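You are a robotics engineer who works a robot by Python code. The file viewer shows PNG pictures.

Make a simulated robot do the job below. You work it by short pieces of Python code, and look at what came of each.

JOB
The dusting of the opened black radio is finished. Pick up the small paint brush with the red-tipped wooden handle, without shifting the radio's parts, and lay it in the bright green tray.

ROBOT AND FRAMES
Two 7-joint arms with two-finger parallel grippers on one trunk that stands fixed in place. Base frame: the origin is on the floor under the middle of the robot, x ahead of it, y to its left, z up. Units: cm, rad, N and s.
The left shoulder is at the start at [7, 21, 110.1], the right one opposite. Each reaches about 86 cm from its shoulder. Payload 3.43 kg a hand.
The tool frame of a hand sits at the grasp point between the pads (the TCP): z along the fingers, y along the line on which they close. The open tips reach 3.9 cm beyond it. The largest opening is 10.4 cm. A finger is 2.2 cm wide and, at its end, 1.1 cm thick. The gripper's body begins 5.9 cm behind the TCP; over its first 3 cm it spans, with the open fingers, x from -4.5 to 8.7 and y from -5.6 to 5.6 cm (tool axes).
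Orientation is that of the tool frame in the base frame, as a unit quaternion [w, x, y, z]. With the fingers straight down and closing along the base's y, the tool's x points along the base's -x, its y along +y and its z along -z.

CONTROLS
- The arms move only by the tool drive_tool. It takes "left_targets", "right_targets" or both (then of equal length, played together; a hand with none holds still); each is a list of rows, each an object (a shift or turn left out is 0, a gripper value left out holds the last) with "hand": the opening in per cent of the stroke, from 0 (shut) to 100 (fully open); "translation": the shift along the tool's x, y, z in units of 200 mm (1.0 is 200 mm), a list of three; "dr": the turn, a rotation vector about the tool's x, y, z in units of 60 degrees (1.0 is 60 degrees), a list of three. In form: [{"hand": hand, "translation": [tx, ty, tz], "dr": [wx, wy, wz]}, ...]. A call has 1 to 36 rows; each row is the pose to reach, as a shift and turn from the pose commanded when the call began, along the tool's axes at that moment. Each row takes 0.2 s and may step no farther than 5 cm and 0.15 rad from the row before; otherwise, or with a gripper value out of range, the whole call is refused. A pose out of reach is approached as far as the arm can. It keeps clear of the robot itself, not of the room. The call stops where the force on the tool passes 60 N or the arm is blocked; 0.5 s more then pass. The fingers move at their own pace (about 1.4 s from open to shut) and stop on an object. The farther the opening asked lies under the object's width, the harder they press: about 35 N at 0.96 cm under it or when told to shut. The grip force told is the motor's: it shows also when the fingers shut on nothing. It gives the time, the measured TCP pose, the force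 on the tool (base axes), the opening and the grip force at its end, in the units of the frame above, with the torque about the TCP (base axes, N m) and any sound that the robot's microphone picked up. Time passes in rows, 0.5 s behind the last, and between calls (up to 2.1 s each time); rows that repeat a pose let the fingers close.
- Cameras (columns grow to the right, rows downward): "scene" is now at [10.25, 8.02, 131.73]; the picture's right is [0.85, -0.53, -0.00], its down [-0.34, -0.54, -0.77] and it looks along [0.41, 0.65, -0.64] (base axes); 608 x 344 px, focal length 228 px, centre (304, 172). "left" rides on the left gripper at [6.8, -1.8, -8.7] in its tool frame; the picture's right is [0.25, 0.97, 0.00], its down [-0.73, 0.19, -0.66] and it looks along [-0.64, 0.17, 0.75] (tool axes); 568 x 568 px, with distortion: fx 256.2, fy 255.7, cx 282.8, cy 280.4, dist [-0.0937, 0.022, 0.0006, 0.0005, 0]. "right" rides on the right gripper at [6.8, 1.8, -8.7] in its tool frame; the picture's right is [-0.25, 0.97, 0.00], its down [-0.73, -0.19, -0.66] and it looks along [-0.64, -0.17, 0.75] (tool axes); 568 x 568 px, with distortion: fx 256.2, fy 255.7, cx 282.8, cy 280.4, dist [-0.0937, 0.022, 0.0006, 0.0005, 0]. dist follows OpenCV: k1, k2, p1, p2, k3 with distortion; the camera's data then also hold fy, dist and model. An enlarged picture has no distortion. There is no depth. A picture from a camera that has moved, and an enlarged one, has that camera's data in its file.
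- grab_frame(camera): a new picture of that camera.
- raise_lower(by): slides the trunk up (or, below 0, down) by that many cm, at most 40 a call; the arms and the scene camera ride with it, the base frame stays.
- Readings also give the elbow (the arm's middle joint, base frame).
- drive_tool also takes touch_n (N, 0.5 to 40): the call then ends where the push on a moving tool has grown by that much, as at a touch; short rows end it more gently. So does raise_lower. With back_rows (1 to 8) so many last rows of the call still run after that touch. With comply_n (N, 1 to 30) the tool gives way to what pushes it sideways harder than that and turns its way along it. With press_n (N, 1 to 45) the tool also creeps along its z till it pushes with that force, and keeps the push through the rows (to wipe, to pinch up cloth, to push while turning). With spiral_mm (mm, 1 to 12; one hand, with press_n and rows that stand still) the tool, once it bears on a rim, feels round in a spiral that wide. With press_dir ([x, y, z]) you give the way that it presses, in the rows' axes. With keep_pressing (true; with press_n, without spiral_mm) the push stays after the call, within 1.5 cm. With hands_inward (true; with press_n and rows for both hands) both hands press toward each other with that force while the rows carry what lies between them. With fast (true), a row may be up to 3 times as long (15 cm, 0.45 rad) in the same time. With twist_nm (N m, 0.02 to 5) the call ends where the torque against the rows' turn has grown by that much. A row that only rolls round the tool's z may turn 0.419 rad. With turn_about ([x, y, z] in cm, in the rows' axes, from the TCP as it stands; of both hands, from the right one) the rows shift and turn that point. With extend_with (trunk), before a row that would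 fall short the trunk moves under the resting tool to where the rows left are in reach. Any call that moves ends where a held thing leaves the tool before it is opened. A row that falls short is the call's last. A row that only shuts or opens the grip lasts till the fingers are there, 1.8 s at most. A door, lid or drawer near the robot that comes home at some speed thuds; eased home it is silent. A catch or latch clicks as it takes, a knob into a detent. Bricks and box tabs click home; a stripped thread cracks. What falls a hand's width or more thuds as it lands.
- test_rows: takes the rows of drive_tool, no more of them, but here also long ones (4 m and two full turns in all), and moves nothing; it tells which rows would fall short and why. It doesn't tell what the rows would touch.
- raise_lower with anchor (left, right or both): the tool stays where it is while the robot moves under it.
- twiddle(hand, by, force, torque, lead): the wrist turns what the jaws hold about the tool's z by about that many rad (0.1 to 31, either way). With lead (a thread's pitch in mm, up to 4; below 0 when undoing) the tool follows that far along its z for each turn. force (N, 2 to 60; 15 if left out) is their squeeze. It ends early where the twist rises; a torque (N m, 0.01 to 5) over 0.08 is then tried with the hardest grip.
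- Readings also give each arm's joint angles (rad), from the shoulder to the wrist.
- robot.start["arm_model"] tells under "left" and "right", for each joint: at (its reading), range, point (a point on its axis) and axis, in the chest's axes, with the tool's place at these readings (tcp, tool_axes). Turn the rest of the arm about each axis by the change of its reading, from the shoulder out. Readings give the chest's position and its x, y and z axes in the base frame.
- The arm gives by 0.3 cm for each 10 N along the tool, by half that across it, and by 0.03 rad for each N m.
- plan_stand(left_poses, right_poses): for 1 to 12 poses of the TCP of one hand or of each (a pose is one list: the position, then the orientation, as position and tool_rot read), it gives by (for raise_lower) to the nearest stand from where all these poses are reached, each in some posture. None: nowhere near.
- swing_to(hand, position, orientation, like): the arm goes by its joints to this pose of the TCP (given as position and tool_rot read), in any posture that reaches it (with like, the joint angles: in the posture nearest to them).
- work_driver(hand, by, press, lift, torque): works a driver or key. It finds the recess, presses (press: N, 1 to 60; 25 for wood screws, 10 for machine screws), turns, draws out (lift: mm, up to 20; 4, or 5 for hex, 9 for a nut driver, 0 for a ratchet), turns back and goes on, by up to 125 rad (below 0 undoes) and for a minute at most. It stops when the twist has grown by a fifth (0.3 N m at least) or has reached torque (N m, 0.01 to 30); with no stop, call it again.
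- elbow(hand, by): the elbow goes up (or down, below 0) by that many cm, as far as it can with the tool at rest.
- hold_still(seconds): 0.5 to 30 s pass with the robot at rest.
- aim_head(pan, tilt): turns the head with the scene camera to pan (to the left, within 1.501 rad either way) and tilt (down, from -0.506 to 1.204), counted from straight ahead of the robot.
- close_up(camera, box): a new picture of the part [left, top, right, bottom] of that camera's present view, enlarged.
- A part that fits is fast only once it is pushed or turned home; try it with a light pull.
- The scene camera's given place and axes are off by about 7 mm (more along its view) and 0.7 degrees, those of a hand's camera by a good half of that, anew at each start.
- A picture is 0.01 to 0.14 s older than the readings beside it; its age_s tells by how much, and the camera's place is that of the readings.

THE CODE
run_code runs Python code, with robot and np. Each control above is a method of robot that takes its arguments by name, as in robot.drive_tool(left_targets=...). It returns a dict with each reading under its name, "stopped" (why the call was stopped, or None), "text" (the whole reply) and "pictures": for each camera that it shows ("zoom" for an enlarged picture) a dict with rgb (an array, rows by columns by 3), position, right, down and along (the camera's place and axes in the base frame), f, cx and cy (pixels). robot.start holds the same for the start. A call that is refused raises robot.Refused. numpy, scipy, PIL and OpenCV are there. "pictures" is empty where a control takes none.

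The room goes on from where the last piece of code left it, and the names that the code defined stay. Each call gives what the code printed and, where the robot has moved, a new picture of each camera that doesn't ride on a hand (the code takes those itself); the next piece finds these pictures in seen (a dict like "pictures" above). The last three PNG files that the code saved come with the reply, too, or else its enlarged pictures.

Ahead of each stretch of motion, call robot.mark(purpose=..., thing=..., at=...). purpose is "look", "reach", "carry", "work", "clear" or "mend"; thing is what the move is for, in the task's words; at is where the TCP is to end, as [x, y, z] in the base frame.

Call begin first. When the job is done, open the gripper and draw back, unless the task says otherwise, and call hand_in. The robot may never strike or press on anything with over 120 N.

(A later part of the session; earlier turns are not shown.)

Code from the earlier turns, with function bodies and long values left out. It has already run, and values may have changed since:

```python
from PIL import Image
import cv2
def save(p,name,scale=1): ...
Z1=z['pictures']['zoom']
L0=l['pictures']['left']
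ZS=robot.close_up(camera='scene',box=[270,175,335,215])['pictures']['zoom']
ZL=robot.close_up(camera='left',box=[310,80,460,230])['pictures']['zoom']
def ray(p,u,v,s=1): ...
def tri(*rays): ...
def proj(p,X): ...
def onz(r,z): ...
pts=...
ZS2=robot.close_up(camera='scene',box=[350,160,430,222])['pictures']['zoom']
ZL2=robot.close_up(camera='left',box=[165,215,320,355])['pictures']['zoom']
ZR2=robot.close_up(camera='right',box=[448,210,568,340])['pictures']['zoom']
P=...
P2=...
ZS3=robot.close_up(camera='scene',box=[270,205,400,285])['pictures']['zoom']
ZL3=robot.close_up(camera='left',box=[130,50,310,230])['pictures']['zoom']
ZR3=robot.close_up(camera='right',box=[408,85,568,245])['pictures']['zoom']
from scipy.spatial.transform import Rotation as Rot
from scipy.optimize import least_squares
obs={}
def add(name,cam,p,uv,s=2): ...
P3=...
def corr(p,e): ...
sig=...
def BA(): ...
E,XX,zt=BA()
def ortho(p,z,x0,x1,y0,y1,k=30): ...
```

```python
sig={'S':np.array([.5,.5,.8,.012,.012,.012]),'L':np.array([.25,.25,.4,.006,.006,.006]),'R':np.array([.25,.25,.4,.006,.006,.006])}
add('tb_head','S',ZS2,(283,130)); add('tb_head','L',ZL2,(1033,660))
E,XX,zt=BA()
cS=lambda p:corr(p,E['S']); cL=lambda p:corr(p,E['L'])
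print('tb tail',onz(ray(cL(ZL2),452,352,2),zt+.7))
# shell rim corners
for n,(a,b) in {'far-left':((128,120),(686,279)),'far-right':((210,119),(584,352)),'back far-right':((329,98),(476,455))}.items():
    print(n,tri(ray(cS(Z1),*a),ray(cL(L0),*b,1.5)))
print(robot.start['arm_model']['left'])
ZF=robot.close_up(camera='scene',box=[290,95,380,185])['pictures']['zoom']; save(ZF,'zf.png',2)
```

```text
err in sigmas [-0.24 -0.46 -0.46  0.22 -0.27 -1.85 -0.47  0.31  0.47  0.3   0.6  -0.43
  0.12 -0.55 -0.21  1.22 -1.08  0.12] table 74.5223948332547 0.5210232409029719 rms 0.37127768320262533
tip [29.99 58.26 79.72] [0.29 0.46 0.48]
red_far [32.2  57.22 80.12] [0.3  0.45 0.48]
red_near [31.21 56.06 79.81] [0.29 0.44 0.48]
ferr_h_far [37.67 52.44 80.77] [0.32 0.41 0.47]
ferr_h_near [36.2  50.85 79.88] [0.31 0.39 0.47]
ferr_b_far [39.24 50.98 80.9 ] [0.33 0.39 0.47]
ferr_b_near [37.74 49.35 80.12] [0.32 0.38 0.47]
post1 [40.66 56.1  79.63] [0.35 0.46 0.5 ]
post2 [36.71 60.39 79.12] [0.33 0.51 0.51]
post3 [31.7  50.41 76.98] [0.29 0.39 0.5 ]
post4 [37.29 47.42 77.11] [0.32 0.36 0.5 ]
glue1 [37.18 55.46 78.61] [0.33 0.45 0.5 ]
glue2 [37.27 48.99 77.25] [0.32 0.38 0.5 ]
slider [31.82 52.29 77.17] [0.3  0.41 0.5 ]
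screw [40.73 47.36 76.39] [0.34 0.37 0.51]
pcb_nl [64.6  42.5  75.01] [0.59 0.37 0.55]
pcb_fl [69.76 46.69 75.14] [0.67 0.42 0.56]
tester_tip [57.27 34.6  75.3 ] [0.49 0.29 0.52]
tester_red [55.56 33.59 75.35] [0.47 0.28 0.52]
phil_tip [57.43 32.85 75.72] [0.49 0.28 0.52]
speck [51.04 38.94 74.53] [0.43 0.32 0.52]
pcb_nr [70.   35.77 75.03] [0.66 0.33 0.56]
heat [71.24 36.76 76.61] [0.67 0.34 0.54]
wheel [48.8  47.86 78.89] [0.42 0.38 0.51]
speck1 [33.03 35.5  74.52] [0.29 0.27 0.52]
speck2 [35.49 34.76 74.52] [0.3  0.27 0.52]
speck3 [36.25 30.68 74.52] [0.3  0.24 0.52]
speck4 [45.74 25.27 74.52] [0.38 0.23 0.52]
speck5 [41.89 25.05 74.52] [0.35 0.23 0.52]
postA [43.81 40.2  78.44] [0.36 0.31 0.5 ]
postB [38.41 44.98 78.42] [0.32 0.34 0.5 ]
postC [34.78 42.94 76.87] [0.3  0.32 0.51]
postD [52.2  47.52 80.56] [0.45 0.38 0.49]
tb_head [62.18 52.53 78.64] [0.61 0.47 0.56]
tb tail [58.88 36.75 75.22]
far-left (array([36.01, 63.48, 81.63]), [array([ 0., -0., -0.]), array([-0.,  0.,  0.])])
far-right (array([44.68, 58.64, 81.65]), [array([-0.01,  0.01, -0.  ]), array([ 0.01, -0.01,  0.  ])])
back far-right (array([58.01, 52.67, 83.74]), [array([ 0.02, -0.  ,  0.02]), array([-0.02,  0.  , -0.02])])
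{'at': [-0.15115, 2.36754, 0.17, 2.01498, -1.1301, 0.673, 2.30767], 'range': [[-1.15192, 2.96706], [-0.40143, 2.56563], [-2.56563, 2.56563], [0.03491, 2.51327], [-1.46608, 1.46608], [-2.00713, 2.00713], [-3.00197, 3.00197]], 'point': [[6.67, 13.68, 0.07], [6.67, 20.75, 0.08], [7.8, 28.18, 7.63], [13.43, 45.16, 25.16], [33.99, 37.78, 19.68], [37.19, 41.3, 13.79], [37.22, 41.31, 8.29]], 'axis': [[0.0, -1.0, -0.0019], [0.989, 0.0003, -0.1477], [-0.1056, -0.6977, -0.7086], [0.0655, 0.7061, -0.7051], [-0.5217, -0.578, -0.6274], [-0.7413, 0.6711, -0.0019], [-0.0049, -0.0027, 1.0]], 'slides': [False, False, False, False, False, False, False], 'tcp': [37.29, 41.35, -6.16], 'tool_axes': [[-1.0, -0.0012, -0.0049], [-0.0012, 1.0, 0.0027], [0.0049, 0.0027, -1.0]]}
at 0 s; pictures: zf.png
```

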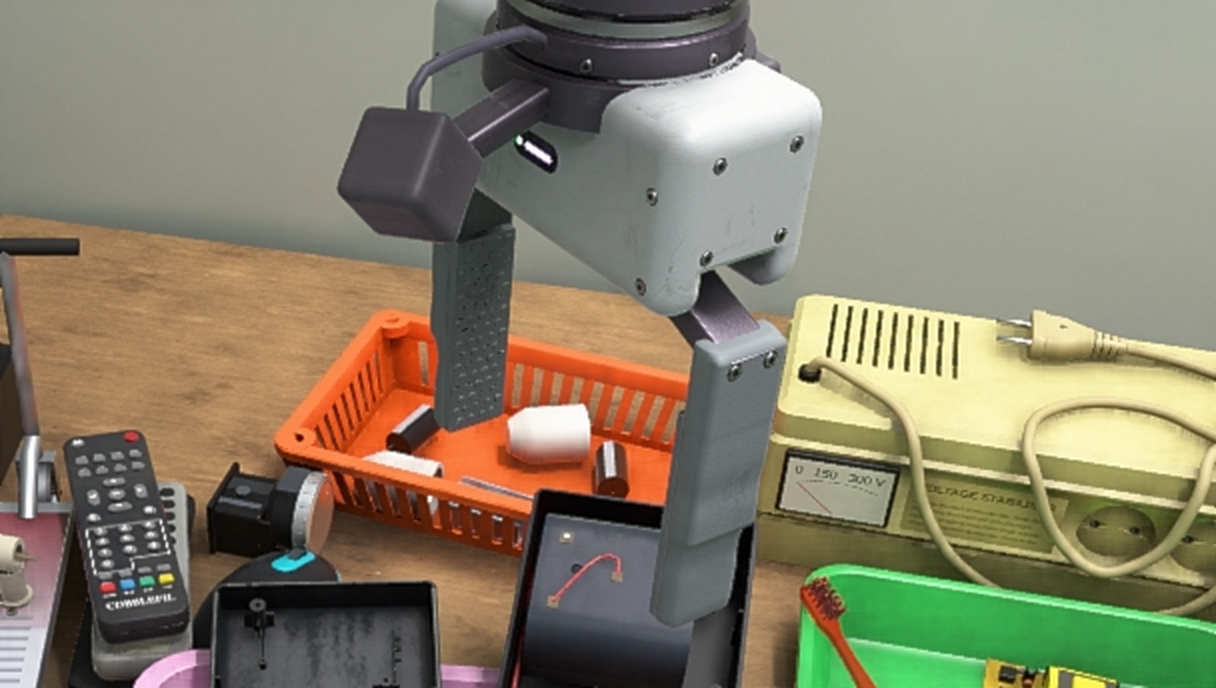

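```python
def Rq(q): return Rot.from_quat([q[1],q[2],q[3],q[0]])
def pose(r): return np.array(r['left_position'],float),Rq(r['left_tool_rot'])
def rows_from(p0,R0,poses):
    out=[]
    for p,R,h in poses:
        d={'translation':[float(a) for a in R0.inv().apply(np.array(p)-p0)/20],'dr':[float(a) for a in (R0.inv()*R).as_rotvec()/(np.pi/3)]}
        if h is not None: d['hand']=float(h)
        out.append(d)
    return out
def ease(t): return t*t*(3-2*t)
def slerp(Ra,Rb,s): return Ra*Rot.from_rotvec((Ra.inv()*Rb).as_rotvec()*s)
def line(pa,Ra,pb,Rb,n,h=None):
    return [(pa+(pb-pa)*ease(i/n),slerp(Ra,Rb,ease(i/n)),h) for i in range(1,n+1)]
def frame(yaw,roll=0,pitch=0):
    return Rot.from_euler('ZYX',[yaw,-pitch,roll],degrees=True)*Rq([0,0,1,0])
Rg=frame(-43.6,12,0)
print(Rg.as_matrix().T)
u=np.array([np.cos(np.radians(-43.6)),np.sin(np.radians(-43.6)),0.04])
G=XX['tip']+u*4.5
pre=G-Rg.apply([0,0,1])*11.5
print(G,pre)
p0,Rc0=pose(robot.start)
Rp=frame(-100)
test=[(pre,Rg,34),(G-Rg.apply([0,0,4]),Rg,34),(pre,Rg,34),(np.array([64.1,45.4,91]),Rp,34),(np.array([64.1,45.4,79]),Rp,34)]
print(robot.test_rows(left_targets=rows_from(p0,Rc0,test))['text'])
F0a=robot.close_up(camera='left',box=[110,165,210,265])['pictures']['zoom']; save(F0a,'f0a.png',1.5)
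F0b=robot.close_up(camera='left',box=[340,220,440,320])['pictures']['zoom']; save(F0b,'f0b.png',1.5)
```

```text
[[-0.72  0.69  0.  ]
 [ 0.67  0.71  0.21]
 [ 0.14  0.15 -0.98]]
[33.25 55.16 79.9 ] [31.6  53.43 91.15]
left hand would fall short: row 4, 5 (row 4: joint 1, 2 at its end (1 is at the shoulder); short by 4.4 cm and 0.122 rad; another posture of the arm reaches the last pose; with extend_with the robot looks for a place from which the rows are in reach)
at 0 s; pictures: scene, f0a.png, f0b.png
```

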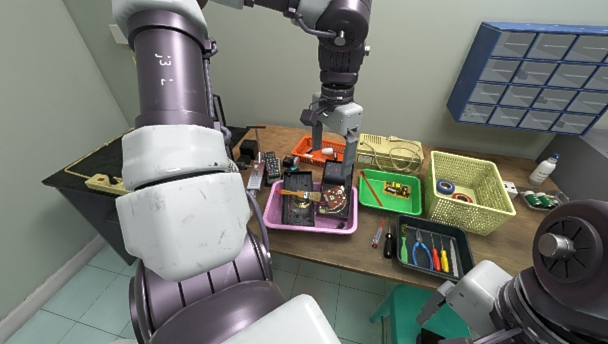

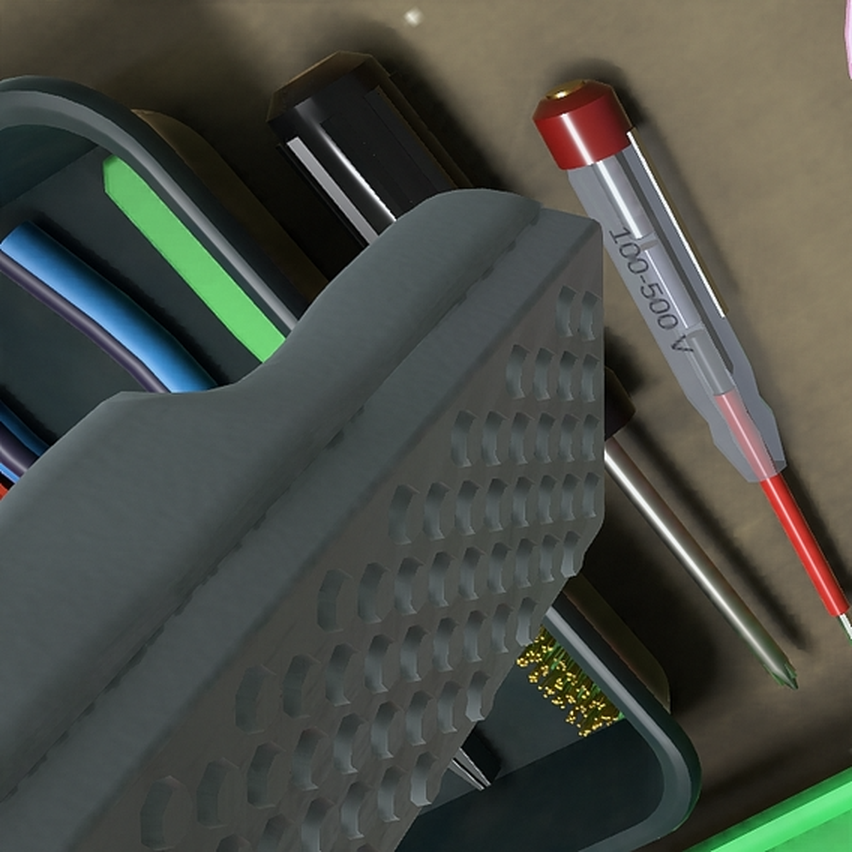

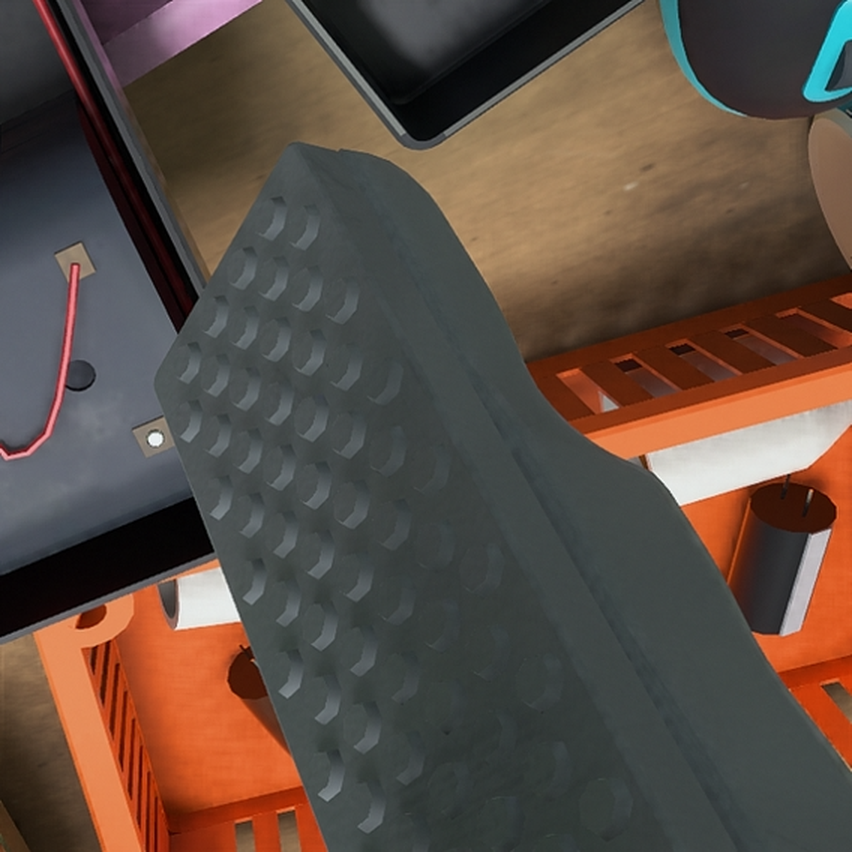

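```python
AM=robot.start['arm_model']['left']
q_at=np.array(AM['at']); rng=np.array(AM['range'])
chest=np.array(robot.start['chest position']); CA=np.array(robot.start['chest axes']).T
def fk(q,dz=0,allp=False):
    R=np.eye(3); t=np.zeros(3); ps=[]
    for i in range(7):
        a=np.array(AM['axis'][i]); a=a/np.linalg.norm(a); p=np.array(AM['point'][i])
        ps.append(CA@(R@p+t)+chest+[0,0,dz])
        Ri=Rot.from_rotvec(a*(q[i]-q_at[i])).as_matrix(); ti=p-Ri@p
        t=R@ti+t; R=R@Ri
    P_=CA@(R@np.array(AM['tcp'])+t)+chest+[0,0,dz]; RR=Rot.from_matrix(CA@R@np.array(AM['tool_axes']).T)
    return (P_,RR,ps) if allp else (P_,RR)
def ik(p,R,q0,dz=0,w=0.05):
    def f(q):
        P_,RR=fk(q,dz); return np.r_[P_-p,30*(RR*R.inv()).as_rotvec(),w*(q-q0)]
    s=least_squares(f,np.clip(q0,rng[:,0]+.03,rng[:,1]-.03),bounds=(rng[:,0]+.02,rng[:,1]-.02))
    return s.x,np.linalg.norm(s.fun[:6])
for dz in (0,10,-10):
    q=q_at.copy(); print('dz',dz)
    for p,R,h in test:
        q,e=ik(p,R,q,dz); print(q,round(e,2),fk(q,dz,True)[2][3])
def q4(R): x=R.as_quat(); return [float(x[3]),float(x[0]),float(x[1]),float(x[2])]
print(robot.plan_stand(left_poses=[list(map(float,p))+q4(R) for p,R,h in test])['text'])
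rs=np.random.default_rng(0)
for k in (1,3,4):
    print('pose',k); sols=[]
    for i in range(25):
        q,e=ik(test[k][0],test[k][1],rs.uniform(rng[:,0],rng[:,1]),w=0.01)
        if e<.1: sols.append(q)
    for q in sorted(sols,key=lambda q:q[0]): print(q,fk(q,0,True)[2][3])
```

```text
dz 0
[ 0.1   2.17 -0.48  2.14 -0.9   0.12  1.31] 0.0 [  7.93  50.99 129.17]
[-0.06  2.   -0.46  2.05 -0.86 -0.04  1.26] 0.0 [ 10.55  53.71 123.56]
[ 0.1   2.17 -0.48  2.14 -0.91  0.12  1.31] 0.0 [  7.86  51.09 129.02]
[-1.13  2.55  0.6   0.93 -1.09  0.68  0.18] 3.63 [ 35.6   39.42 120.74]
[-1.13  2.55  0.24  1.21 -0.5   0.6   0.6 ] 6.17 [ 35.28  40.24 120.1 ]
dz 10
[-0.17  2.02 -0.49  2.1  -0.73 -0.11  1.29] 0.0 [ 12.03  53.49 133.65]
[-0.46  1.84 -0.27  1.94 -0.72 -0.21  1.19] 0.0 [ 13.44  55.38 126.47]
[-0.18  2.03 -0.49  2.1  -0.71 -0.11  1.3 ] 0.0 [ 12.32  53.29 133.99]
[-1.13  2.55  0.28  1.17 -0.57  0.63  0.56] 5.35 [ 35.33  40.13 130.16]
[-1.13  2.55  0.09  1.4  -0.27  0.41  0.73] 11.99 [ 35.09  40.6  129.93]
dz -10
[ 0.21  2.31 -0.35  2.07 -1.05  0.39  1.26] 0.0 [  4.93  47.88 123.29]
[ 0.12  2.16 -0.41  2.06 -0.99  0.2   1.27] 0.0 [  7.49  51.02 119.15]
[ 0.21  2.31 -0.35  2.07 -1.05  0.39  1.26] 0.0 [  4.92  47.92 123.24]
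[-1.05  2.55  0.83  0.8  -1.45  0.58 -0.06] 5.22 [ 34.63  38.99 113.61]
[-1.13  2.55  0.53  0.98 -0.98  0.7   0.27] 3.65 [ 35.55  39.58 110.58]
by: None
pose 1
[-0.3   2.24 -0.55  2.07 -0.47  0.01  1.34] [ 15.63  49.83 129.06]
[ 0.09  1.89 -0.45  2.04 -1.04 -0.07  1.23] [  8.9   55.01 120.25]
[ 0.65  1.7  -0.74  2.02 -1.37 -0.14  1.17] [  7.29  56.38 113.48]
[ 1.04  1.66 -1.07  2.01 -1.45 -0.16  1.16] [  7.18  56.5  111.71]
[ 1.04  1.66 -1.07  2.01 -1.45 -0.16  1.16] [  7.18  56.5  111.71]
[ 1.04  1.66 -1.07  2.01 -1.45 -0.16  1.16] [  7.18  56.5  111.71]
[ 1.66  0.22  1.62  2.01  1.45 -0.16  1.72] [ 40.91  31.73 112.84]
[ 1.86  0.25  1.8   2.03  1.16 -0.09  1.68] [ 39.57  32.55 118.95]
[2.37 0.49 2.25 2.07 0.35 0.01 1.52] [ 29.4   39.7  130.55]
pose 3
[ 1.35  0.37 -0.27  0.46  0.98 -1.99 -2.98] [ 40.3   32.97 105.62]
pose 4
[ 1.02  0.36  0.28  0.73 -0.25 -1.8  -1.95] [36.67 34.14 95.32]
[ 1.2   0.47  0.2   0.35 -0.88 -1.6  -1.37] [ 37.43  37.41 101.39]
at 0 s; pictures: scene
```

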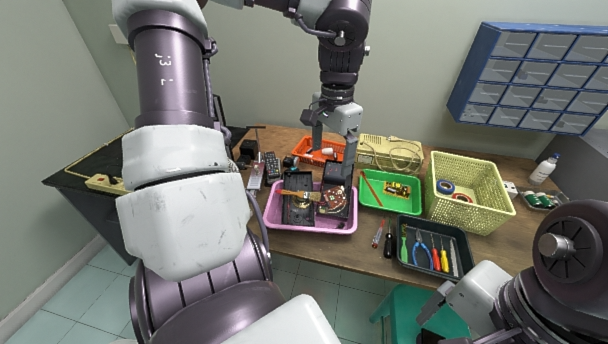

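```python
import time
def margin(q): return np.min(np.minimum(q-rng[:,0],rng[:,1]-q))
def ikm(p,R,q0,dz):
    def f(q):
        P_,RR=fk(q,dz); m=np.minimum(q-rng[:,0],rng[:,1]-q)
        return np.r_[P_-p,30*(RR*R.inv()).as_rotvec(),0.5*np.maximum(0,0.4-m)]
    s=least_squares(f,np.clip(q0,rng[:,0]+.03,rng[:,1]-.03),bounds=(rng[:,0]+.01,rng[:,1]-.01),max_nfev=40)
    return s.x,np.linalg.norm(s.fun[:6])
def fr(yaw,roll,pitch): return Rot.from_euler('ZXY',[yaw,roll,pitch],degrees=True)*Rq([0,0,1,0])
T=np.array([64.1,45.4,75.0]); qs=np.array([-1,2.4,.4,1.1,-.8,.6,.4])
t0=time.time()
for pitch in (-20,0,20):
  for roll in (0,10,20):
    R=fr(-100,roll,pitch); z=R.apply([0,0,1])
    for dz in (0,-8,-16):
        o=[]
        for hgt in (0,8):
            q,e=ikm(T+[0,0,hgt]-z*4.2,R,qs,dz); o.append(f'e={e:.1f} m={margin(q):.2f} {q[:5]}')
        print(pitch,roll,z,dz,*o)
print(time.time()-t0)
```

```text
-20 0 [-0.06 -0.34 -0.94] 0 e=8.2 m=0.01 [-1.14  2.54  0.01  1.1   0.01] e=4.8 m=0.01 [-1.14  2.56  0.04  0.9  -0.  ]
-20 0 [-0.06 -0.34 -0.94] -8 e=4.8 m=0.01 [-1.14  2.56  0.04  0.9  -0.  ] e=3.0 m=0.01 [-1.14  2.56  0.05  0.67  0.14]
-20 0 [-0.06 -0.34 -0.94] -16 e=3.0 m=0.01 [-1.14  2.56  0.05  0.67  0.14] e=2.8 m=0.01 [-1.14  2.56  0.11  0.44  0.31]
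-20 10 [ 0.1  -0.37 -0.93] 0 e=6.2 m=0.01 [-1.14  2.46  0.05  1.14  0.07] e=2.6 m=0.01 [-1.14  2.48  0.1   0.93  0.04]
-20 10 [ 0.1  -0.37 -0.93] -8 e=2.6 m=0.01 [-1.14  2.48  0.1   0.93  0.04] e=0.4 m=0.01 [-1.14  2.52  0.14  0.69 -0.01]
-20 10 [ 0.1  -0.37 -0.93] -16 e=0.4 m=0.01 [-1.14  2.52  0.14  0.69 -0.01] e=0.0 m=0.02 [-1.11  2.54  0.14  0.48  0.11]
-20 20 [ 0.26 -0.39 -0.88] 0 e=4.8 m=0.01 [-1.14  2.39  0.07  1.19  0.15] e=0.8 m=0.01 [-1.14  2.4   0.15  0.98  0.1 ]
-20 20 [ 0.26 -0.39 -0.88] -8 e=0.8 m=0.01 [-1.14  2.4   0.15  0.98  0.1 ] e=0.0 m=0.13 [-1.02  2.41  0.22  0.93 -0.14]
-20 20 [ 0.26 -0.39 -0.88] -16 e=0.0 m=0.13 [-1.02  2.41  0.22  0.93 -0.14] e=0.0 m=0.10 [-0.9   2.46  0.13  0.86 -0.07]
0 0 [ 0.  0. -1.] 0 e=5.8 m=0.01 [-1.14  2.56  0.24  1.19 -0.49] e=3.6 m=0.01 [-1.14  2.56  0.46  1.   -0.87]
0 0 [ 0.  0. -1.] -8 e=3.6 m=0.01 [-1.14  2.56  0.46  1.   -0.87] e=3.9 m=0.01 [-1.14  2.56  0.79  0.79 -1.35]
0 0 [ 0.  0. -1.] -16 e=3.9 m=0.01 [-1.14  2.56  0.79  0.79 -1.35] e=5.7 m=0.01 [-1.    2.56  0.79  0.8  -1.46]
0 10 [ 0.17 -0.03 -0.98] 0 e=2.8 m=0.01 [-1.14  2.56  0.14  1.23 -0.27] e=0.0 m=0.02 [-1.12  2.55  0.36  1.04 -0.64]
0 10 [ 0.17 -0.03 -0.98] -8 e=0.0 m=0.02 [-1.12  2.55  0.36  1.04 -0.64] e=0.0 m=0.01 [-1.06  2.56  0.55  0.89 -1.03]
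0 10 [ 0.17 -0.03 -0.98] -16 e=0.0 m=0.01 [-1.06  2.56  0.55  0.89 -1.03] e=1.7 m=0.01 [-0.99  2.56  0.75  0.77 -1.36]
0 20 [ 0.34 -0.06 -0.94] 0 e=0.8 m=0.01 [-1.14  2.56  0.01  1.29 -0.  ] e=0.0 m=0.12 [-1.03  2.39  0.41  1.28 -0.55]
0 20 [ 0.34 -0.06 -0.94] -8 e=0.0 m=0.12 [-1.03  2.39  0.41  1.28 -0.55] e=0.0 m=0.19 [-0.92  2.38  0.55  1.23 -0.82]
0 20 [ 0.34 -0.06 -0.94] -16 e=0.0 m=0.19 [-0.92  2.38  0.55  1.23 -0.82] e=0.0 m=0.14 [-0.86  2.43  0.66  1.07 -1.08]
20 0 [ 0.06  0.34 -0.94] 0 e=6.5 m=0.01 [-1.14  2.56  0.43  1.36 -0.83] e=3.7 m=0.01 [-1.14  2.56  0.66  1.21 -1.13]
20 0 [ 0.06  0.34 -0.94] -8 e=3.7 m=0.01 [-1.14  2.56  0.66  1.21 -1.13] e=2.8 m=0.01 [-1.14  2.56  0.95  1.02 -1.44]
20 0 [ 0.06  0.34 -0.94] -16 e=2.8 m=0.01 [-1.14  2.56  0.95  1.02 -1.44] e=4.7 m=0.01 [-0.98  2.56  0.87  1.06 -1.46]
20 10 [ 0.22  0.31 -0.93] 0 e=3.6 m=0.01 [-1.14  2.56  0.38  1.41 -0.69] e=0.2 m=0.01 [-1.14  2.56  0.62  1.24 -1.01]
20 10 [ 0.22  0.31 -0.93] -8 e=0.2 m=0.01 [-1.14  2.56  0.62  1.24 -1.01] e=0.0 m=0.01 [-1.04  2.56  0.73  1.17 -1.21]
20 10 [ 0.22  0.31 -0.93] -16 e=0.0 m=0.01 [-1.04  2.56  0.73  1.17 -1.21] e=0.6 m=0.01 [-1.    2.56  0.95  1.02 -1.46]
20 20 [ 0.38  0.28 -0.88] 0 e=1.3 m=0.01 [-1.14  2.56  0.29  1.48 -0.52] e=0.0 m=0.08 [-1.07  2.45  0.58  1.46 -0.85]
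20 20 [ 0.38  0.28 -0.88] -8 e=0.0 m=0.08 [-1.07  2.45  0.58  1.46 -0.85] e=0.0 m=0.15 [-0.96  2.42  0.71  1.43 -1.06]
20 20 [ 0.38  0.28 -0.88] -16 e=0.0 m=0.15 [-0.96  2.42  0.71  1.43 -1.06] e=0.0 m=0.09 [-0.82  2.48  0.7   1.35 -1.16]
1.9431688785552979
at 0 s; pictures: none, as the robot has not moved
```

```python
qs2=np.array([1.7,.4,2.9,1.1,-.1,.6,.4])
for qs_ in ([1.7,.4,2.4,1.0,.8,.6,1.2],[1.7,.4,-2.4,1.0,-.8,.6,.4]):
  print(qs_)
  for pitch in (0,15):
    for roll in (0,6,12):
      R=fr(-100,roll,pitch); z=R.apply([0,0,1])
      for dz in (0,-8):
        o=[]
        for hgt in (0,8):
            q,e=ikm(T+[0,0,hgt]-z*4.2,R,np.array(qs_),dz); o.append(f'e={e:.1f} m={margin(q):.2f} {q[:5]}')
        print(pitch,roll,z,dz,*o)
print('current branch')
for pitch in (-10,0,10):
  for roll in (12,15):
    R=fr(-100,roll,pitch); z=R.apply([0,0,1])
    for dz in (-6,-9,-12):
        o=[]
        for hgt in (0,8):
            q,e=ikm(T+[0,0,hgt]-z*4.2,R,qs,dz); o.append(f'e={e:.1f} m={margin(q):.2f} {q[:5]}')
        print(pitch,roll,z,dz,*o)
```

```text
[1.7, 0.4, 2.4, 1.0, 0.8, 0.6, 1.2]
0 0 [ 0.  0. -1.] 0 e=0.8 m=0.01 [1.62 0.38 2.56 0.47 0.98] e=0.6 m=0.01 [1.79 0.38 2.56 0.55 1.03]
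0 0 [ 0.  0. -1.] -8 e=0.6 m=0.01 [1.79 0.38 2.56 0.55 1.03] e=1.2 m=0.01 [1.96 0.36 2.56 0.62 1.04]
0 6 [ 0.1  -0.02 -0.99] 0 e=0.0 m=0.27 [1.61 0.35 2.3  0.5  1.15] e=0.0 m=0.26 [1.81 0.32 2.31 0.65 1.16]
0 6 [ 0.1  -0.02 -0.99] -8 e=0.0 m=0.26 [1.81 0.32 2.31 0.65 1.16] e=0.0 m=0.13 [1.97 0.35 2.44 0.66 1.14]
0 12 [ 0.2  -0.04 -0.98] 0 e=0.0 m=0.38 [1.68 0.24 2.18 0.83 1.09] e=0.0 m=0.36 [1.86 0.23 2.21 0.93 1.11]
0 12 [ 0.2  -0.04 -0.98] -8 e=0.0 m=0.36 [1.86 0.23 2.21 0.93 1.11] e=0.0 m=0.32 [2.02 0.26 2.25 0.9  1.13]
15 0 [ 0.04  0.25 -0.97] 0 e=0.0 m=0.40 [1.66 0.07 2.17 0.84 0.88] e=0.0 m=0.40 [1.82 0.05 2.17 0.93 0.92]
15 0 [ 0.04  0.25 -0.97] -8 e=0.0 m=0.40 [1.82 0.05 2.17 0.93 0.92] e=0.0 m=0.40 [1.96 0.08 2.17 0.88 1.01]
15 6 [ 0.14  0.24 -0.96] 0 e=0.0 m=0.40 [1.7  0.01 2.17 1.05 0.8 ] e=0.0 m=0.40 [ 1.87 -0.    2.17  1.13  0.83]
15 6 [ 0.14  0.24 -0.96] -8 e=0.0 m=0.40 [ 1.87 -0.    2.17  1.13  0.83] e=0.0 m=0.40 [2.02 0.01 2.17 1.11 0.88]
15 12 [ 0.24  0.22 -0.94] 0 e=0.0 m=0.38 [ 1.73 -0.02  2.17  1.21  0.76] e=0.0 m=0.37 [ 1.9  -0.03  2.17  1.28  0.79]
15 12 [ 0.24  0.22 -0.94] -8 e=0.0 m=0.37 [ 1.9  -0.03  2.17  1.28  0.79] e=0.0 m=0.38 [ 2.06 -0.02  2.17  1.27  0.82]
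[1.7, 0.4, -2.4, 1.0, -0.8, 0.6, 0.4]
0 0 [ 0.  0. -1.] 0 e=0.9 m=0.01 [ 1.59  0.41 -2.56  0.39 -1.05] e=1.3 m=0.01 [ 1.75  0.42 -2.56  0.45 -1.23]
0 0 [ 0.  0. -1.] -8 e=1.3 m=0.01 [ 1.75  0.42 -2.56  0.45 -1.23] e=2.4 m=0.01 [ 1.91  0.42 -2.56  0.49 -1.38]
0 6 [ 0.1  -0.02 -0.99] 0 e=0.0 m=0.33 [ 1.61  0.54 -2.23  0.52 -1.13] e=0.0 m=0.24 [ 1.79  0.54 -2.33  0.59 -1.23]
0 6 [ 0.1  -0.02 -0.99] -8 e=0.0 m=0.24 [ 1.79  0.54 -2.33  0.59 -1.23] e=0.2 m=0.01 [ 1.92  0.45 -2.56  0.49 -1.31]
0 12 [ 0.2  -0.04 -0.98] 0 e=0.0 m=0.40 [ 1.69  0.73 -2.17  0.89 -0.98] e=0.0 m=0.35 [ 1.86  0.72 -2.2   0.92 -1.12]
0 12 [ 0.2  -0.04 -0.98] -8 e=0.0 m=0.35 [ 1.86  0.72 -2.2   0.92 -1.12] e=0.0 m=0.23 [ 2.02  0.66 -2.3   0.84 -1.24]
15 0 [ 0.04  0.25 -0.97] 0 e=0.0 m=0.24 [ 1.62  0.44 -2.25  0.59 -1.22] e=0.0 m=0.15 [ 1.79  0.44 -2.32  0.66 -1.32]
15 0 [ 0.04  0.25 -0.97] -8 e=0.0 m=0.15 [ 1.79  0.44 -2.32  0.66 -1.32] e=0.0 m=0.05 [ 1.91  0.36 -2.49  0.55 -1.41]
15 6 [ 0.14  0.24 -0.96] 0 e=0.0 m=0.35 [ 1.69  0.6  -2.2   0.93 -1.12] e=0.0 m=0.25 [ 1.87  0.59 -2.26  0.98 -1.22]
15 6 [ 0.14  0.24 -0.96] -8 e=0.0 m=0.25 [ 1.87  0.59 -2.26  0.98 -1.22] e=0.0 m=0.15 [ 2.02  0.54 -2.33  0.92 -1.32]
15 12 [ 0.24  0.22 -0.94] 0 e=0.0 m=0.40 [ 1.72  0.71 -2.17  1.13 -1.03] e=0.0 m=0.32 [ 1.9   0.71 -2.21  1.17 -1.15]
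15 12 [ 0.24  0.22 -0.94] -8 e=0.0 m=0.32 [ 1.9   0.71 -2.21  1.17 -1.15] e=0.0 m=0.22 [ 2.07  0.67 -2.28  1.14 -1.24]
current branch
-10 12 [ 0.17 -0.21 -0.96] -6 e=0.6 m=0.01 [-1.14  2.55  0.03  1.02  0.02] e=0.0 m=0.03 [-1.04  2.54  0.2   0.95 -0.39]
-10 12 [ 0.17 -0.21 -0.96] -9 e=0.0 m=0.03 [-1.13  2.52  0.22  0.96 -0.32] e=0.0 m=0.01 [-1.    2.56  0.2   0.92 -0.47]
-10 12 [ 0.17 -0.21 -0.96] -12 e=0.0 m=0.04 [-1.07  2.53  0.21  0.95 -0.37] e=0.5 m=0.01 [-0.98  2.56  0.32  0.84 -0.74]
-10 15 [ 0.22 -0.22 -0.95] -6 e=0.0 m=0.01 [-1.14  2.51  0.1   1.03 -0.05] e=0.0 m=0.08 [-1.01  2.48  0.28  1.01 -0.48]
-10 15 [ 0.22 -0.22 -0.95] -9 e=0.0 m=0.05 [-1.1   2.47  0.28  1.02 -0.37] e=0.0 m=0.06 [-0.96  2.5   0.27  0.98 -0.53]
-10 15 [ 0.22 -0.22 -0.95] -12 e=0.0 m=0.09 [-1.04  2.48  0.28  1.02 -0.44] e=0.0 m=0.04 [-0.92  2.53  0.24  0.95 -0.54]
0 12 [ 0.2  -0.04 -0.98] -6 e=0.0 m=0.01 [-1.14  2.51  0.38  1.09 -0.59] e=0.0 m=0.04 [-1.02  2.52  0.44  1.05 -0.81]
0 12 [ 0.2  -0.04 -0.98] -9 e=0.0 m=0.06 [-1.09  2.51  0.4   1.09 -0.67] e=0.0 m=0.02 [-0.98  2.54  0.45  1.01 -0.88]
0 12 [ 0.2  -0.04 -0.98] -12 e=0.0 m=0.05 [-1.04  2.51  0.43  1.07 -0.76] e=0.0 m=0.01 [-0.99  2.56  0.56  0.89 -1.08]
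0 15 [ 0.25 -0.04 -0.97] -6 e=0.0 m=0.04 [-1.12  2.46  0.4   1.16 -0.57] e=0.0 m=0.11 [-0.99  2.46  0.49  1.13 -0.81]
0 15 [ 0.25 -0.04 -0.97] -9 e=0.0 m=0.09 [-1.06  2.46  0.43  1.16 -0.65] e=0.0 m=0.09 [-0.96  2.47  0.53  1.08 -0.9 ]
0 15 [ 0.25 -0.04 -0.97] -12 e=0.0 m=0.11 [-1.02  2.46  0.47  1.15 -0.75] e=0.0 m=0.07 [-0.93  2.5   0.54  1.02 -0.99]
10 12 [ 0.23  0.14 -0.96] -6 e=0.0 m=0.01 [-1.14  2.51  0.51  1.2  -0.79] e=0.0 m=0.06 [-1.02  2.51  0.61  1.16 -1.01]
10 12 [ 0.23  0.14 -0.96] -9 e=0.0 m=0.06 [-1.09  2.51  0.54  1.2  -0.87] e=0.0 m=0.05 [-0.98  2.52  0.63  1.12 -1.08]
10 12 [ 0.23  0.14 -0.96] -12 e=0.0 m=0.06 [-1.05  2.5   0.58  1.18 -0.95] e=0.0 m=0.01 [-0.93  2.55  0.59  1.08 -1.1 ]
10 15 [ 0.28  0.13 -0.95] -6 e=0.0 m=0.04 [-1.11  2.47  0.5   1.28 -0.74] e=0.0 m=0.11 [-0.99  2.46  0.62  1.24 -0.97]
10 15 [ 0.28  0.13 -0.95] -9 e=0.0 m=0.09 [-1.06  2.46  0.54  1.27 -0.82] e=0.0 m=0.11 [-0.96  2.46  0.67  1.2  -1.06]
10 15 [ 0.28  0.13 -0.95] -12 e=0.0 m=0.11 [-1.02  2.46  0.59  1.26 -0.91] e=0.0 m=0.08 [-0.92  2.49  0.65  1.17 -1.1 ]
at 0 s; pictures: none, as the robot has not moved
```

```python
def onplane(r,p,n):
    o,d=r; return o+d*((p-o)@n)/(d@n)
ub=u/np.linalg.norm(u); vb=Rg.apply([0,1,0]); vb-=ub*(vb@ub); vb/=np.linalg.norm(vb); nb=np.cross(ub,vb)
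def planeview(p,O,a,b,a0,a1,b0,b1,k=60):
    A,B=np.meshgrid(np.arange(a0,a1,1/k),np.arange(b1,b0,-1/k))
    D=O+A[...,None]*a+B[...,None]*b-p['position']
    w=D@p['along']; uu=p['cx']+p['f']*(D@p['right'])/w; vv=p['cy']+p['f']*(D@p['down'])/w
    im=cv2.remap(np.asarray(p['rgb']).astype(np.uint8),uu.astype(np.float32),vv.astype(np.float32),cv2.INTER_CUBIC)
    for x in range(a0+1,a1):
        c=int((x-a0)*k); im[:,c]=(im[:,c]*.6+100); cv2.putText(im,str(x),(c+2,14),0,.5,(255,255,0),1)
    for y in range(b0+1,b1):
        c=int((b1-y)*k); im[c]=(im[c]*.6+100); cv2.putText(im,str(y),(2,c-2),0,.5,(255,255,0),1)
    return im
Image.fromarray(np.vstack([planeview(cL(ZL),XX['tip'],ub,vb,-1,17,-4,4),planeview(cS(ZS),XX['tip'],ub,vb,-1,17,-4,4)])).save('bv.png')
from matplotlib.path import Path
def sdpoly(pts_,poly):
    poly=np.array(poly); d=np.full(len(pts_),1e9)
    for a,b in zip(poly,np.roll(poly,-1,0)):
        t=np.clip((pts_-a)@(b-a)/((b-a)@(b-a)),0,1); d=np.minimum(d,np.linalg.norm(pts_-a-t[:,None]*(b-a),axis=1))
    return np.where(Path(poly).contains_points(pts_),-d,d)
```

```text
Traceback (most recent call last):
  File "code12", line 16, in <module>
    from matplotlib.path import Path
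ModuleNotFoundError: No module named 'matplotlib'
at 0 s; pictures: bv.png
```

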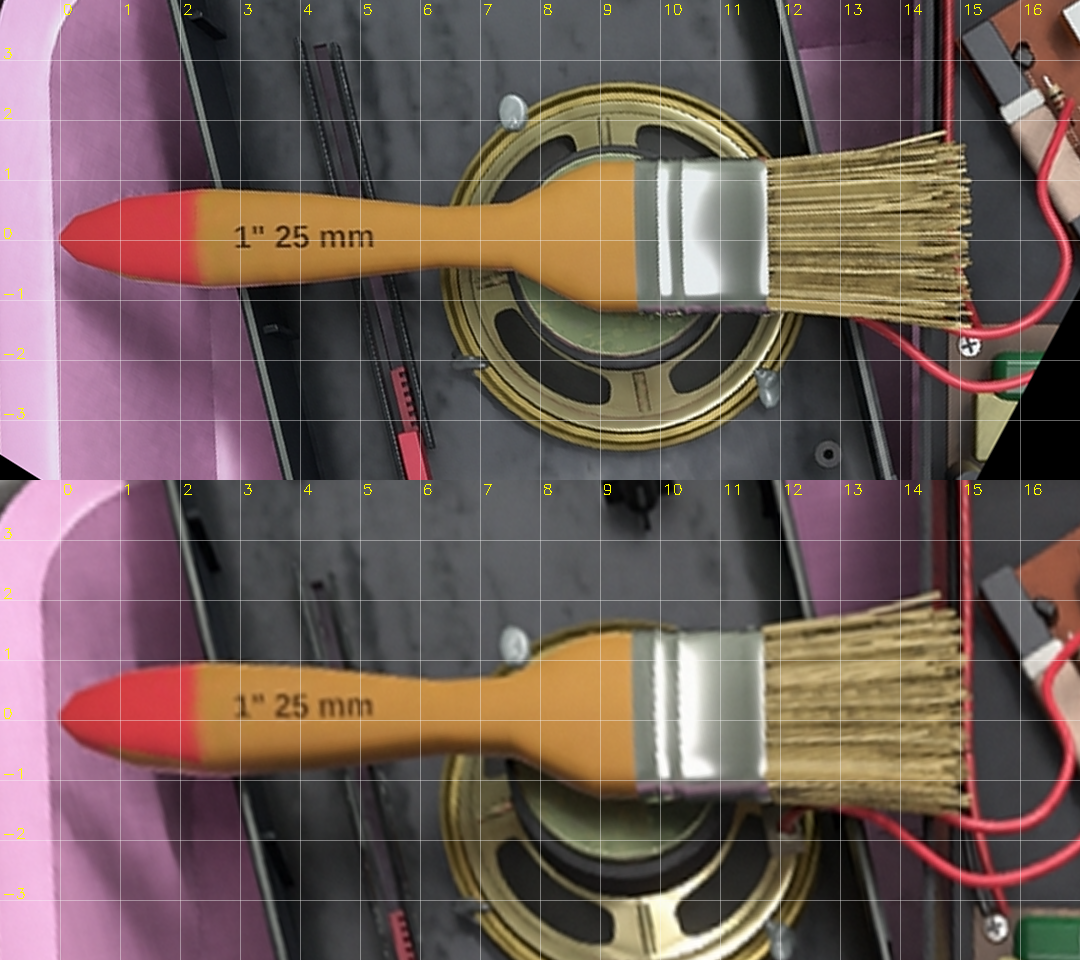

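```python
def sdpoly(pts_,poly):
    poly=np.array(poly,float); d=np.full(len(pts_),1e9); cr=[]
    for a,b in zip(poly,np.roll(poly,-1,0)):
        t=np.clip((pts_-a)@(b-a)/((b-a)@(b-a)),0,1); d=np.minimum(d,np.linalg.norm(pts_-a-t[:,None]*(b-a),axis=1))
        cr.append((b-a)[0]*(pts_-a)[:,1]-(b-a)[1]*(pts_-a)[:,0])
    cr=np.array(cr); ins=(cr>0).all(0)|(cr<0).all(0)
    return np.where(ins,-d,d)
hw=lambda s:np.interp(s,[0,.4,1,2.4,3.5,5,6.3,7.4,8.2,9,11.8,15.1],[.05,.4,.65,.8,.77,.62,.5,.52,.95,1.25,1.27,1.55])
PCB=[(64.6,42.5),(69.76,46.69),(75.2,40),(70,35.77)]
FLOOR=[(54.8,41.3),(64.6,52),(76.8,39.8),(65,30.1)]
TB=(np.array([58.88,36.75,75.22]),np.array([62.18,52.53,78.64]))
def dtb(p):
    a,b=TB[0][:2],TB[1][:2]; t=np.clip((p-a)@(b-a)/((b-a)@(b-a)),0,1)
    return np.linalg.norm(p-a-t[:,None]*(b-a),axis=1)-np.interp(t,[0,.4,.75,.85,1],[.55,.55,.3,.5,.5])
def clear(x,g,detail=False):
    c=x[:2]; a=np.radians(x[2]); uu=np.array([np.cos(a),np.sin(a)]); vv=np.array([-uu[1],uu[0]])
    s=np.linspace(0,15.1,50); B=np.vstack([c+np.outer(s-g,uu)+sg*np.outer(hw(s),vv) for sg in(1,-1)])
    w=hw(np.linspace(g-1.1,g+1.1,9)).max()+.3
    h=np.interp(c[1]+1.5,[TB[0][1],TB[1][1]],[.5,3.9])
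    f=np.linspace(-1.1,1.1,5)
    F1=c+np.outer(f,uu)-(w+np.interp(h,[1.8,2.6],[1.1,1.6])+.21*h)*vv
    F2=np.vstack([c+np.outer(f,uu)+(w+t)*vv for t in(0,.5,1.1)])
    d=[sdpoly(B,PCB).min(),-sdpoly(B,FLOOR).max(),dtb(B).min(),dtb(F1).min(),sdpoly(F2,PCB).min()+.3]
    return np.array(d) if detail else min(d)
from scipy.optimize import minimize
for g in (4.8,5.3,5.8,6.2,10.7):
    s=minimize(lambda x:-clear(x,g),[64.5-.2*(g-4.5),45.3-(g-4.5),-103],method='Nelder-Mead',options={'initial_simplex':np.array([64.5-.2*(g-4.5),45.3-(g-4.5),-103])+np.array([[0,0,0],[.5,0,0],[0,.5,0],[0,0,4]])})
    print(g,s.x,clear(s.x,g,True))
```

```text
4.8 [  64.72   45.51 -109.54] [0.21 0.15 0.48 0.15 0.15]
5.3 [  64.54   45.24 -107.25] [0.11 0.11 0.79 0.11 0.11]
5.8 [ 64.15  44.72 -99.27] [0.04 0.73 1.86 0.04 0.04]
6.2 [ 64.06  44.59 -99.28] [0.03 0.56 1.77 0.03 0.03]
10.7 [ 63.75  38.33 -85.16] [0.71 0.71 0.74 0.79 0.74]
at 0 s; pictures: none, as the robot has not moved
```

```python
off=np.array(robot.start['left_position'])-fk(q_at)[0]; print(off)
for name,T,yaw in (('ferrule',np.array([63.75,38.33,75.]),-85),('handle',np.array([64.7,45.4,75.]),-107)):
  for pitch in (-20,-10,0,10):
    o=[]
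    for dz in (-8,-11,-14,-17):
      for roll in range(0,26,1):
        R=fr(yaw,roll,pitch); z=R.apply([0,0,1])
        q,e=ikm(T-z*4.6-off,R,qs,dz)
        if e<.05 and margin(q)>.03: break
      o.append((dz,roll))
    print(name,pitch,o)
```

```text
[ 0.3   0.1  -0.12]
ferrule -20 [(-8, 7), (-11, 6), (-14, 6), (-17, 7)]
ferrule -10 [(-8, 8), (-11, 8), (-14, 9), (-17, 10)]
ferrule 0 [(-8, 12), (-11, 11), (-14, 12), (-17, 13)]
ferrule 10 [(-8, 18), (-11, 17), (-14, 18), (-17, 19)]
handle -20 [(-8, 25), (-11, 25), (-14, 21), (-17, 18)]
handle -10 [(-8, 18), (-11, 14), (-14, 14), (-17, 16)]
handle 0 [(-8, 12), (-11, 12), (-14, 13), (-17, 14)]
handle 10 [(-8, 10), (-11, 10), (-14, 10), (-17, 11)]
at 0 s; pictures: none, as the robot has not moved
```

```python
pre=XX['tip']+ub*7.5-Rg.apply([0,0,1])*11.0
robot.mark(purpose='reach',thing='small paint brush with the red-tipped wooden handle',at=[float(a) for a in pre])
r=robot.raise_lower(by=-11); print(r['text'])
p0,Rc0=pose(r)
rows=rows_from(p0,Rc0,line(p0,Rc0,pre,Rg,9,36))
r=robot.drive_tool(left_targets=rows); print(r['text']); r_pre=r
L1=robot.grab_frame(camera='left')['pictures']['left']; save(L1,'l1.png',2)
print({k:v for k,v in L1.items() if k!='rgb'},pre)
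```

```text
clock: 1.9
left_position: [37.79, 41.73, 92.54]
left_tool_rot: [0.0, -0.001, 1.0, -0.001]
left_ft_force: [-0.2, -0.5, -0.8]
left_ft_torque: [0.01, 0.03, -0.04]
left_opening: 10.39
left_grasp_force: 0.0
left_joint angles: [-0.152, 2.367, 0.171, 2.014, -1.133, 0.674, 2.307]
left_elbow: [13.83, 45.14, 123.95]
right_position: [30.89, 3.31, 88.28]
right_tool_rot: [-0.001, 0.0, 1.0, 0.0]
right_ft_force: [-0.5, 0.7, 0.9]
right_ft_torque: [0.03, 0.01, 0.03]
right_opening: 10.38
right_grasp_force: 0.1
right_joint angles: [2.037, 0.026, -1.358, 2.192, -1.459, 0.503, -2.466]
right_elbow: [38.5, -18.73, 115.84]
trunk travel left (down, up): [-48.6, 45.4]
chest position: [0.26, 0.3, 99.2]
chest axes: [[1.0, 0.0, -0.0027], [0.0, 1.0, -0.0018], [0.0027, 0.0018, 1.0]]
head pan, tilt: [1.012, 0.691]
clock: 4.9
left_position: [33.73, 51.45, 90.86]
left_tool_rot: [0.041, 0.368, 0.924, 0.096]
left_ft_force: [0.1, 0.1, -0.4]
left_ft_torque: [0.01, 0.0, -0.03]
left_opening: 3.76
left_grasp_force: 0.0
left_joint angles: [0.155, 2.269, -0.176, 2.077, -1.148, 0.394, 1.339]
left_elbow: [6.43, 48.66, 121.78]
right_position: [30.91, 3.32, 88.24]
right_tool_rot: [-0.001, -0.001, 1.0, 0.0]
right_ft_force: [0.7, 0.3, 0.3]
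right_ft_torque: [-0.01, -0.01, -0.01]
right_opening: 10.38
right_grasp_force: 0.1
right_joint angles: [2.037, 0.026, -1.358, 2.194, -1.459, 0.501, -2.468]
right_elbow: [38.5, -18.73, 115.84]
left joints allow a turn about the tool's z of: [4.363, -1.571]
trunk travel left (down, up): [-48.6, 45.4]
chest position: [0.24, 0.34, 99.2]
chest axes: [[1.0, 0.0, -0.0026], [0.0, 1.0, -0.0022], [0.0026, 0.0022, 1.0]]
head pan, tilt: [1.012, 0.691]
{'position': array([26.36, 53.44, 98.88]), 'right': array([0.47, 0.86, 0.2 ]), 'down': array([ 0.56, -0.47,  0.68]), 'along': array([ 0.68, -0.21, -0.7 ]), 'f': 256.2, 'cx': 282.8, 'cy': 280.4, 'fy': 255.7, 'dist': array([-0.09,  0.02,  0.  ,  0.  ,  0.  ]), 'model': 'radial', 'age_s': 0.102} [33.84 51.44 90.78]
at 5 s; pictures: scene, l1.png
```

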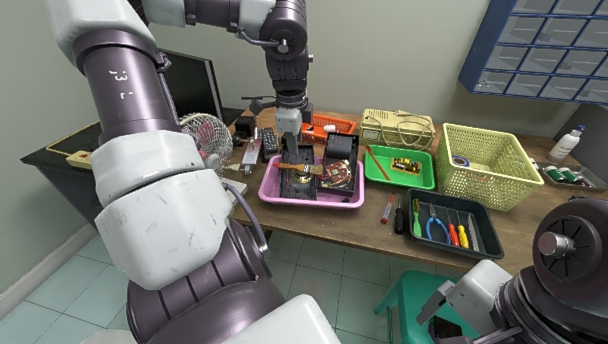

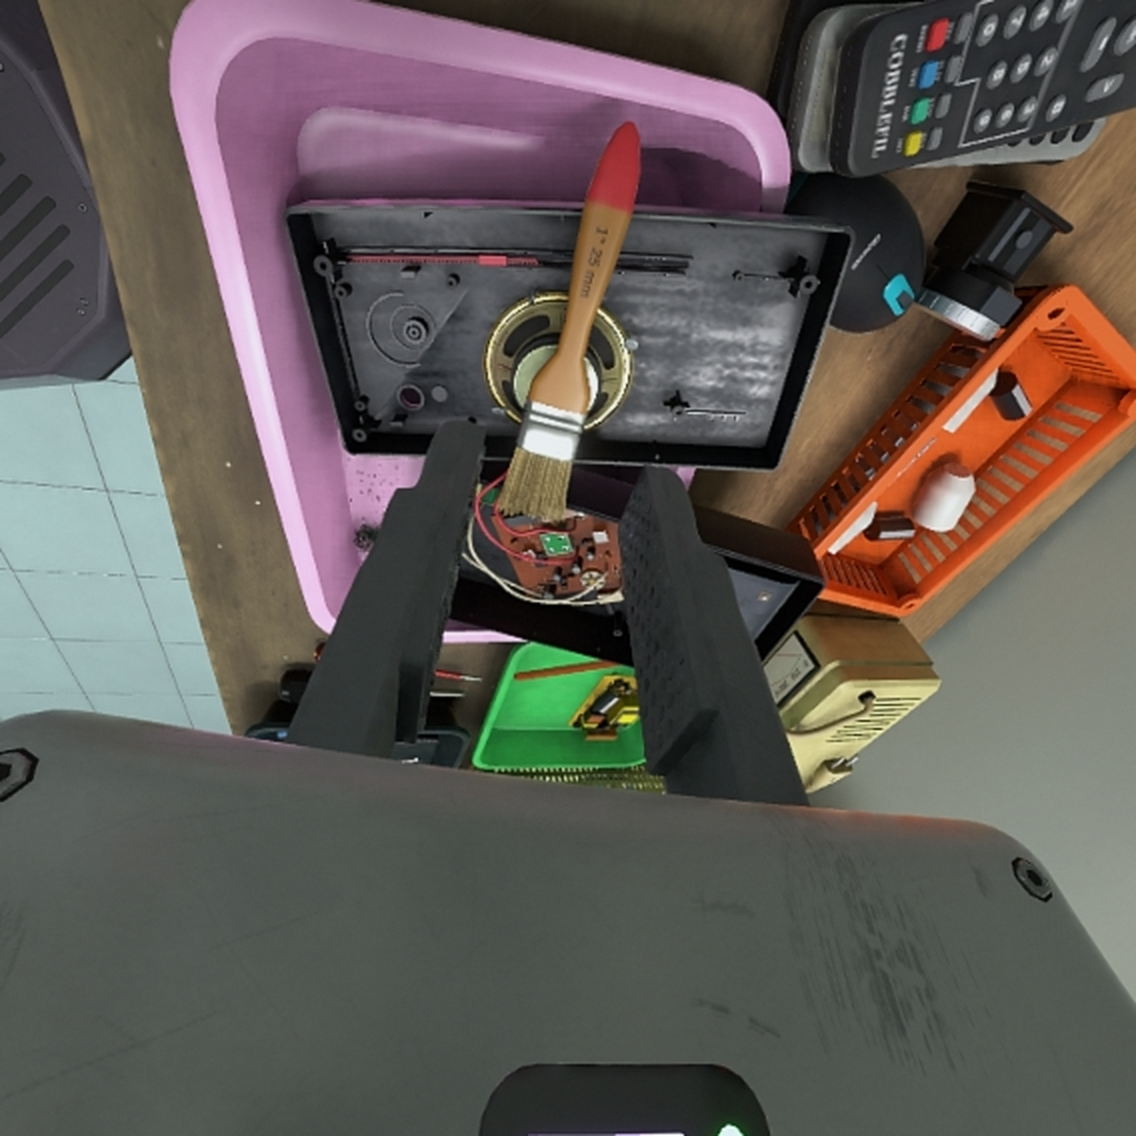

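```python
ZL4=robot.close_up(camera='left',box=[200,50,390,240])['pictures']['zoom']; save(ZL4,'zl4.png',2)
ZL5=robot.close_up(camera='left',box=[215,160,345,290])['pictures']['zoom']; save(ZL5,'zl5.png',2)
ZS4=robot.close_up(camera='scene',box=[265,148,340,192])['pictures']['zoom']; save(ZS4,'zs4.png',2)
for k in pts:
    if k in XX: print(k,proj(cL(ZL4),XX[k])*2,proj(cS(ZS4),XX[k])*2)
```

```text
tip [693.14 101.62] [135.23 256.08]
red_far [693.17 384.15] [263.63 233.1 ]
red_near [563.88 350.8 ] [244.78 295.35]
ferr_h_far [555.07 975.11] [642.47 250.93]
ferr_h_near [403.62 926.09] [617.49 360.61]
ferr_b_far [ 519.45 1102.52] [756.45 261.43]
ferr_b_near [ 375.15 1060.62] [733.13 368.47]
post1 [814.54 961.23] [674.7  152.33]
post2 [992.54 569.29] [396.55 122.02]
post3 [181.89 598.96] [415.88 575.66]
post4 [ 242.19 1005.99] [763.91 561.85]
glue1 [680.8  777.42] [538.41 264.54]
glue2 [318.47 961.21] [717.44 507.21]
slider [298.98 532.36] [372.89 506.32]
screw [ 342.21 1120.23] [918.9  529.56]
at 5 s; pictures: zl4.png, zl5.png, zs4.png
```

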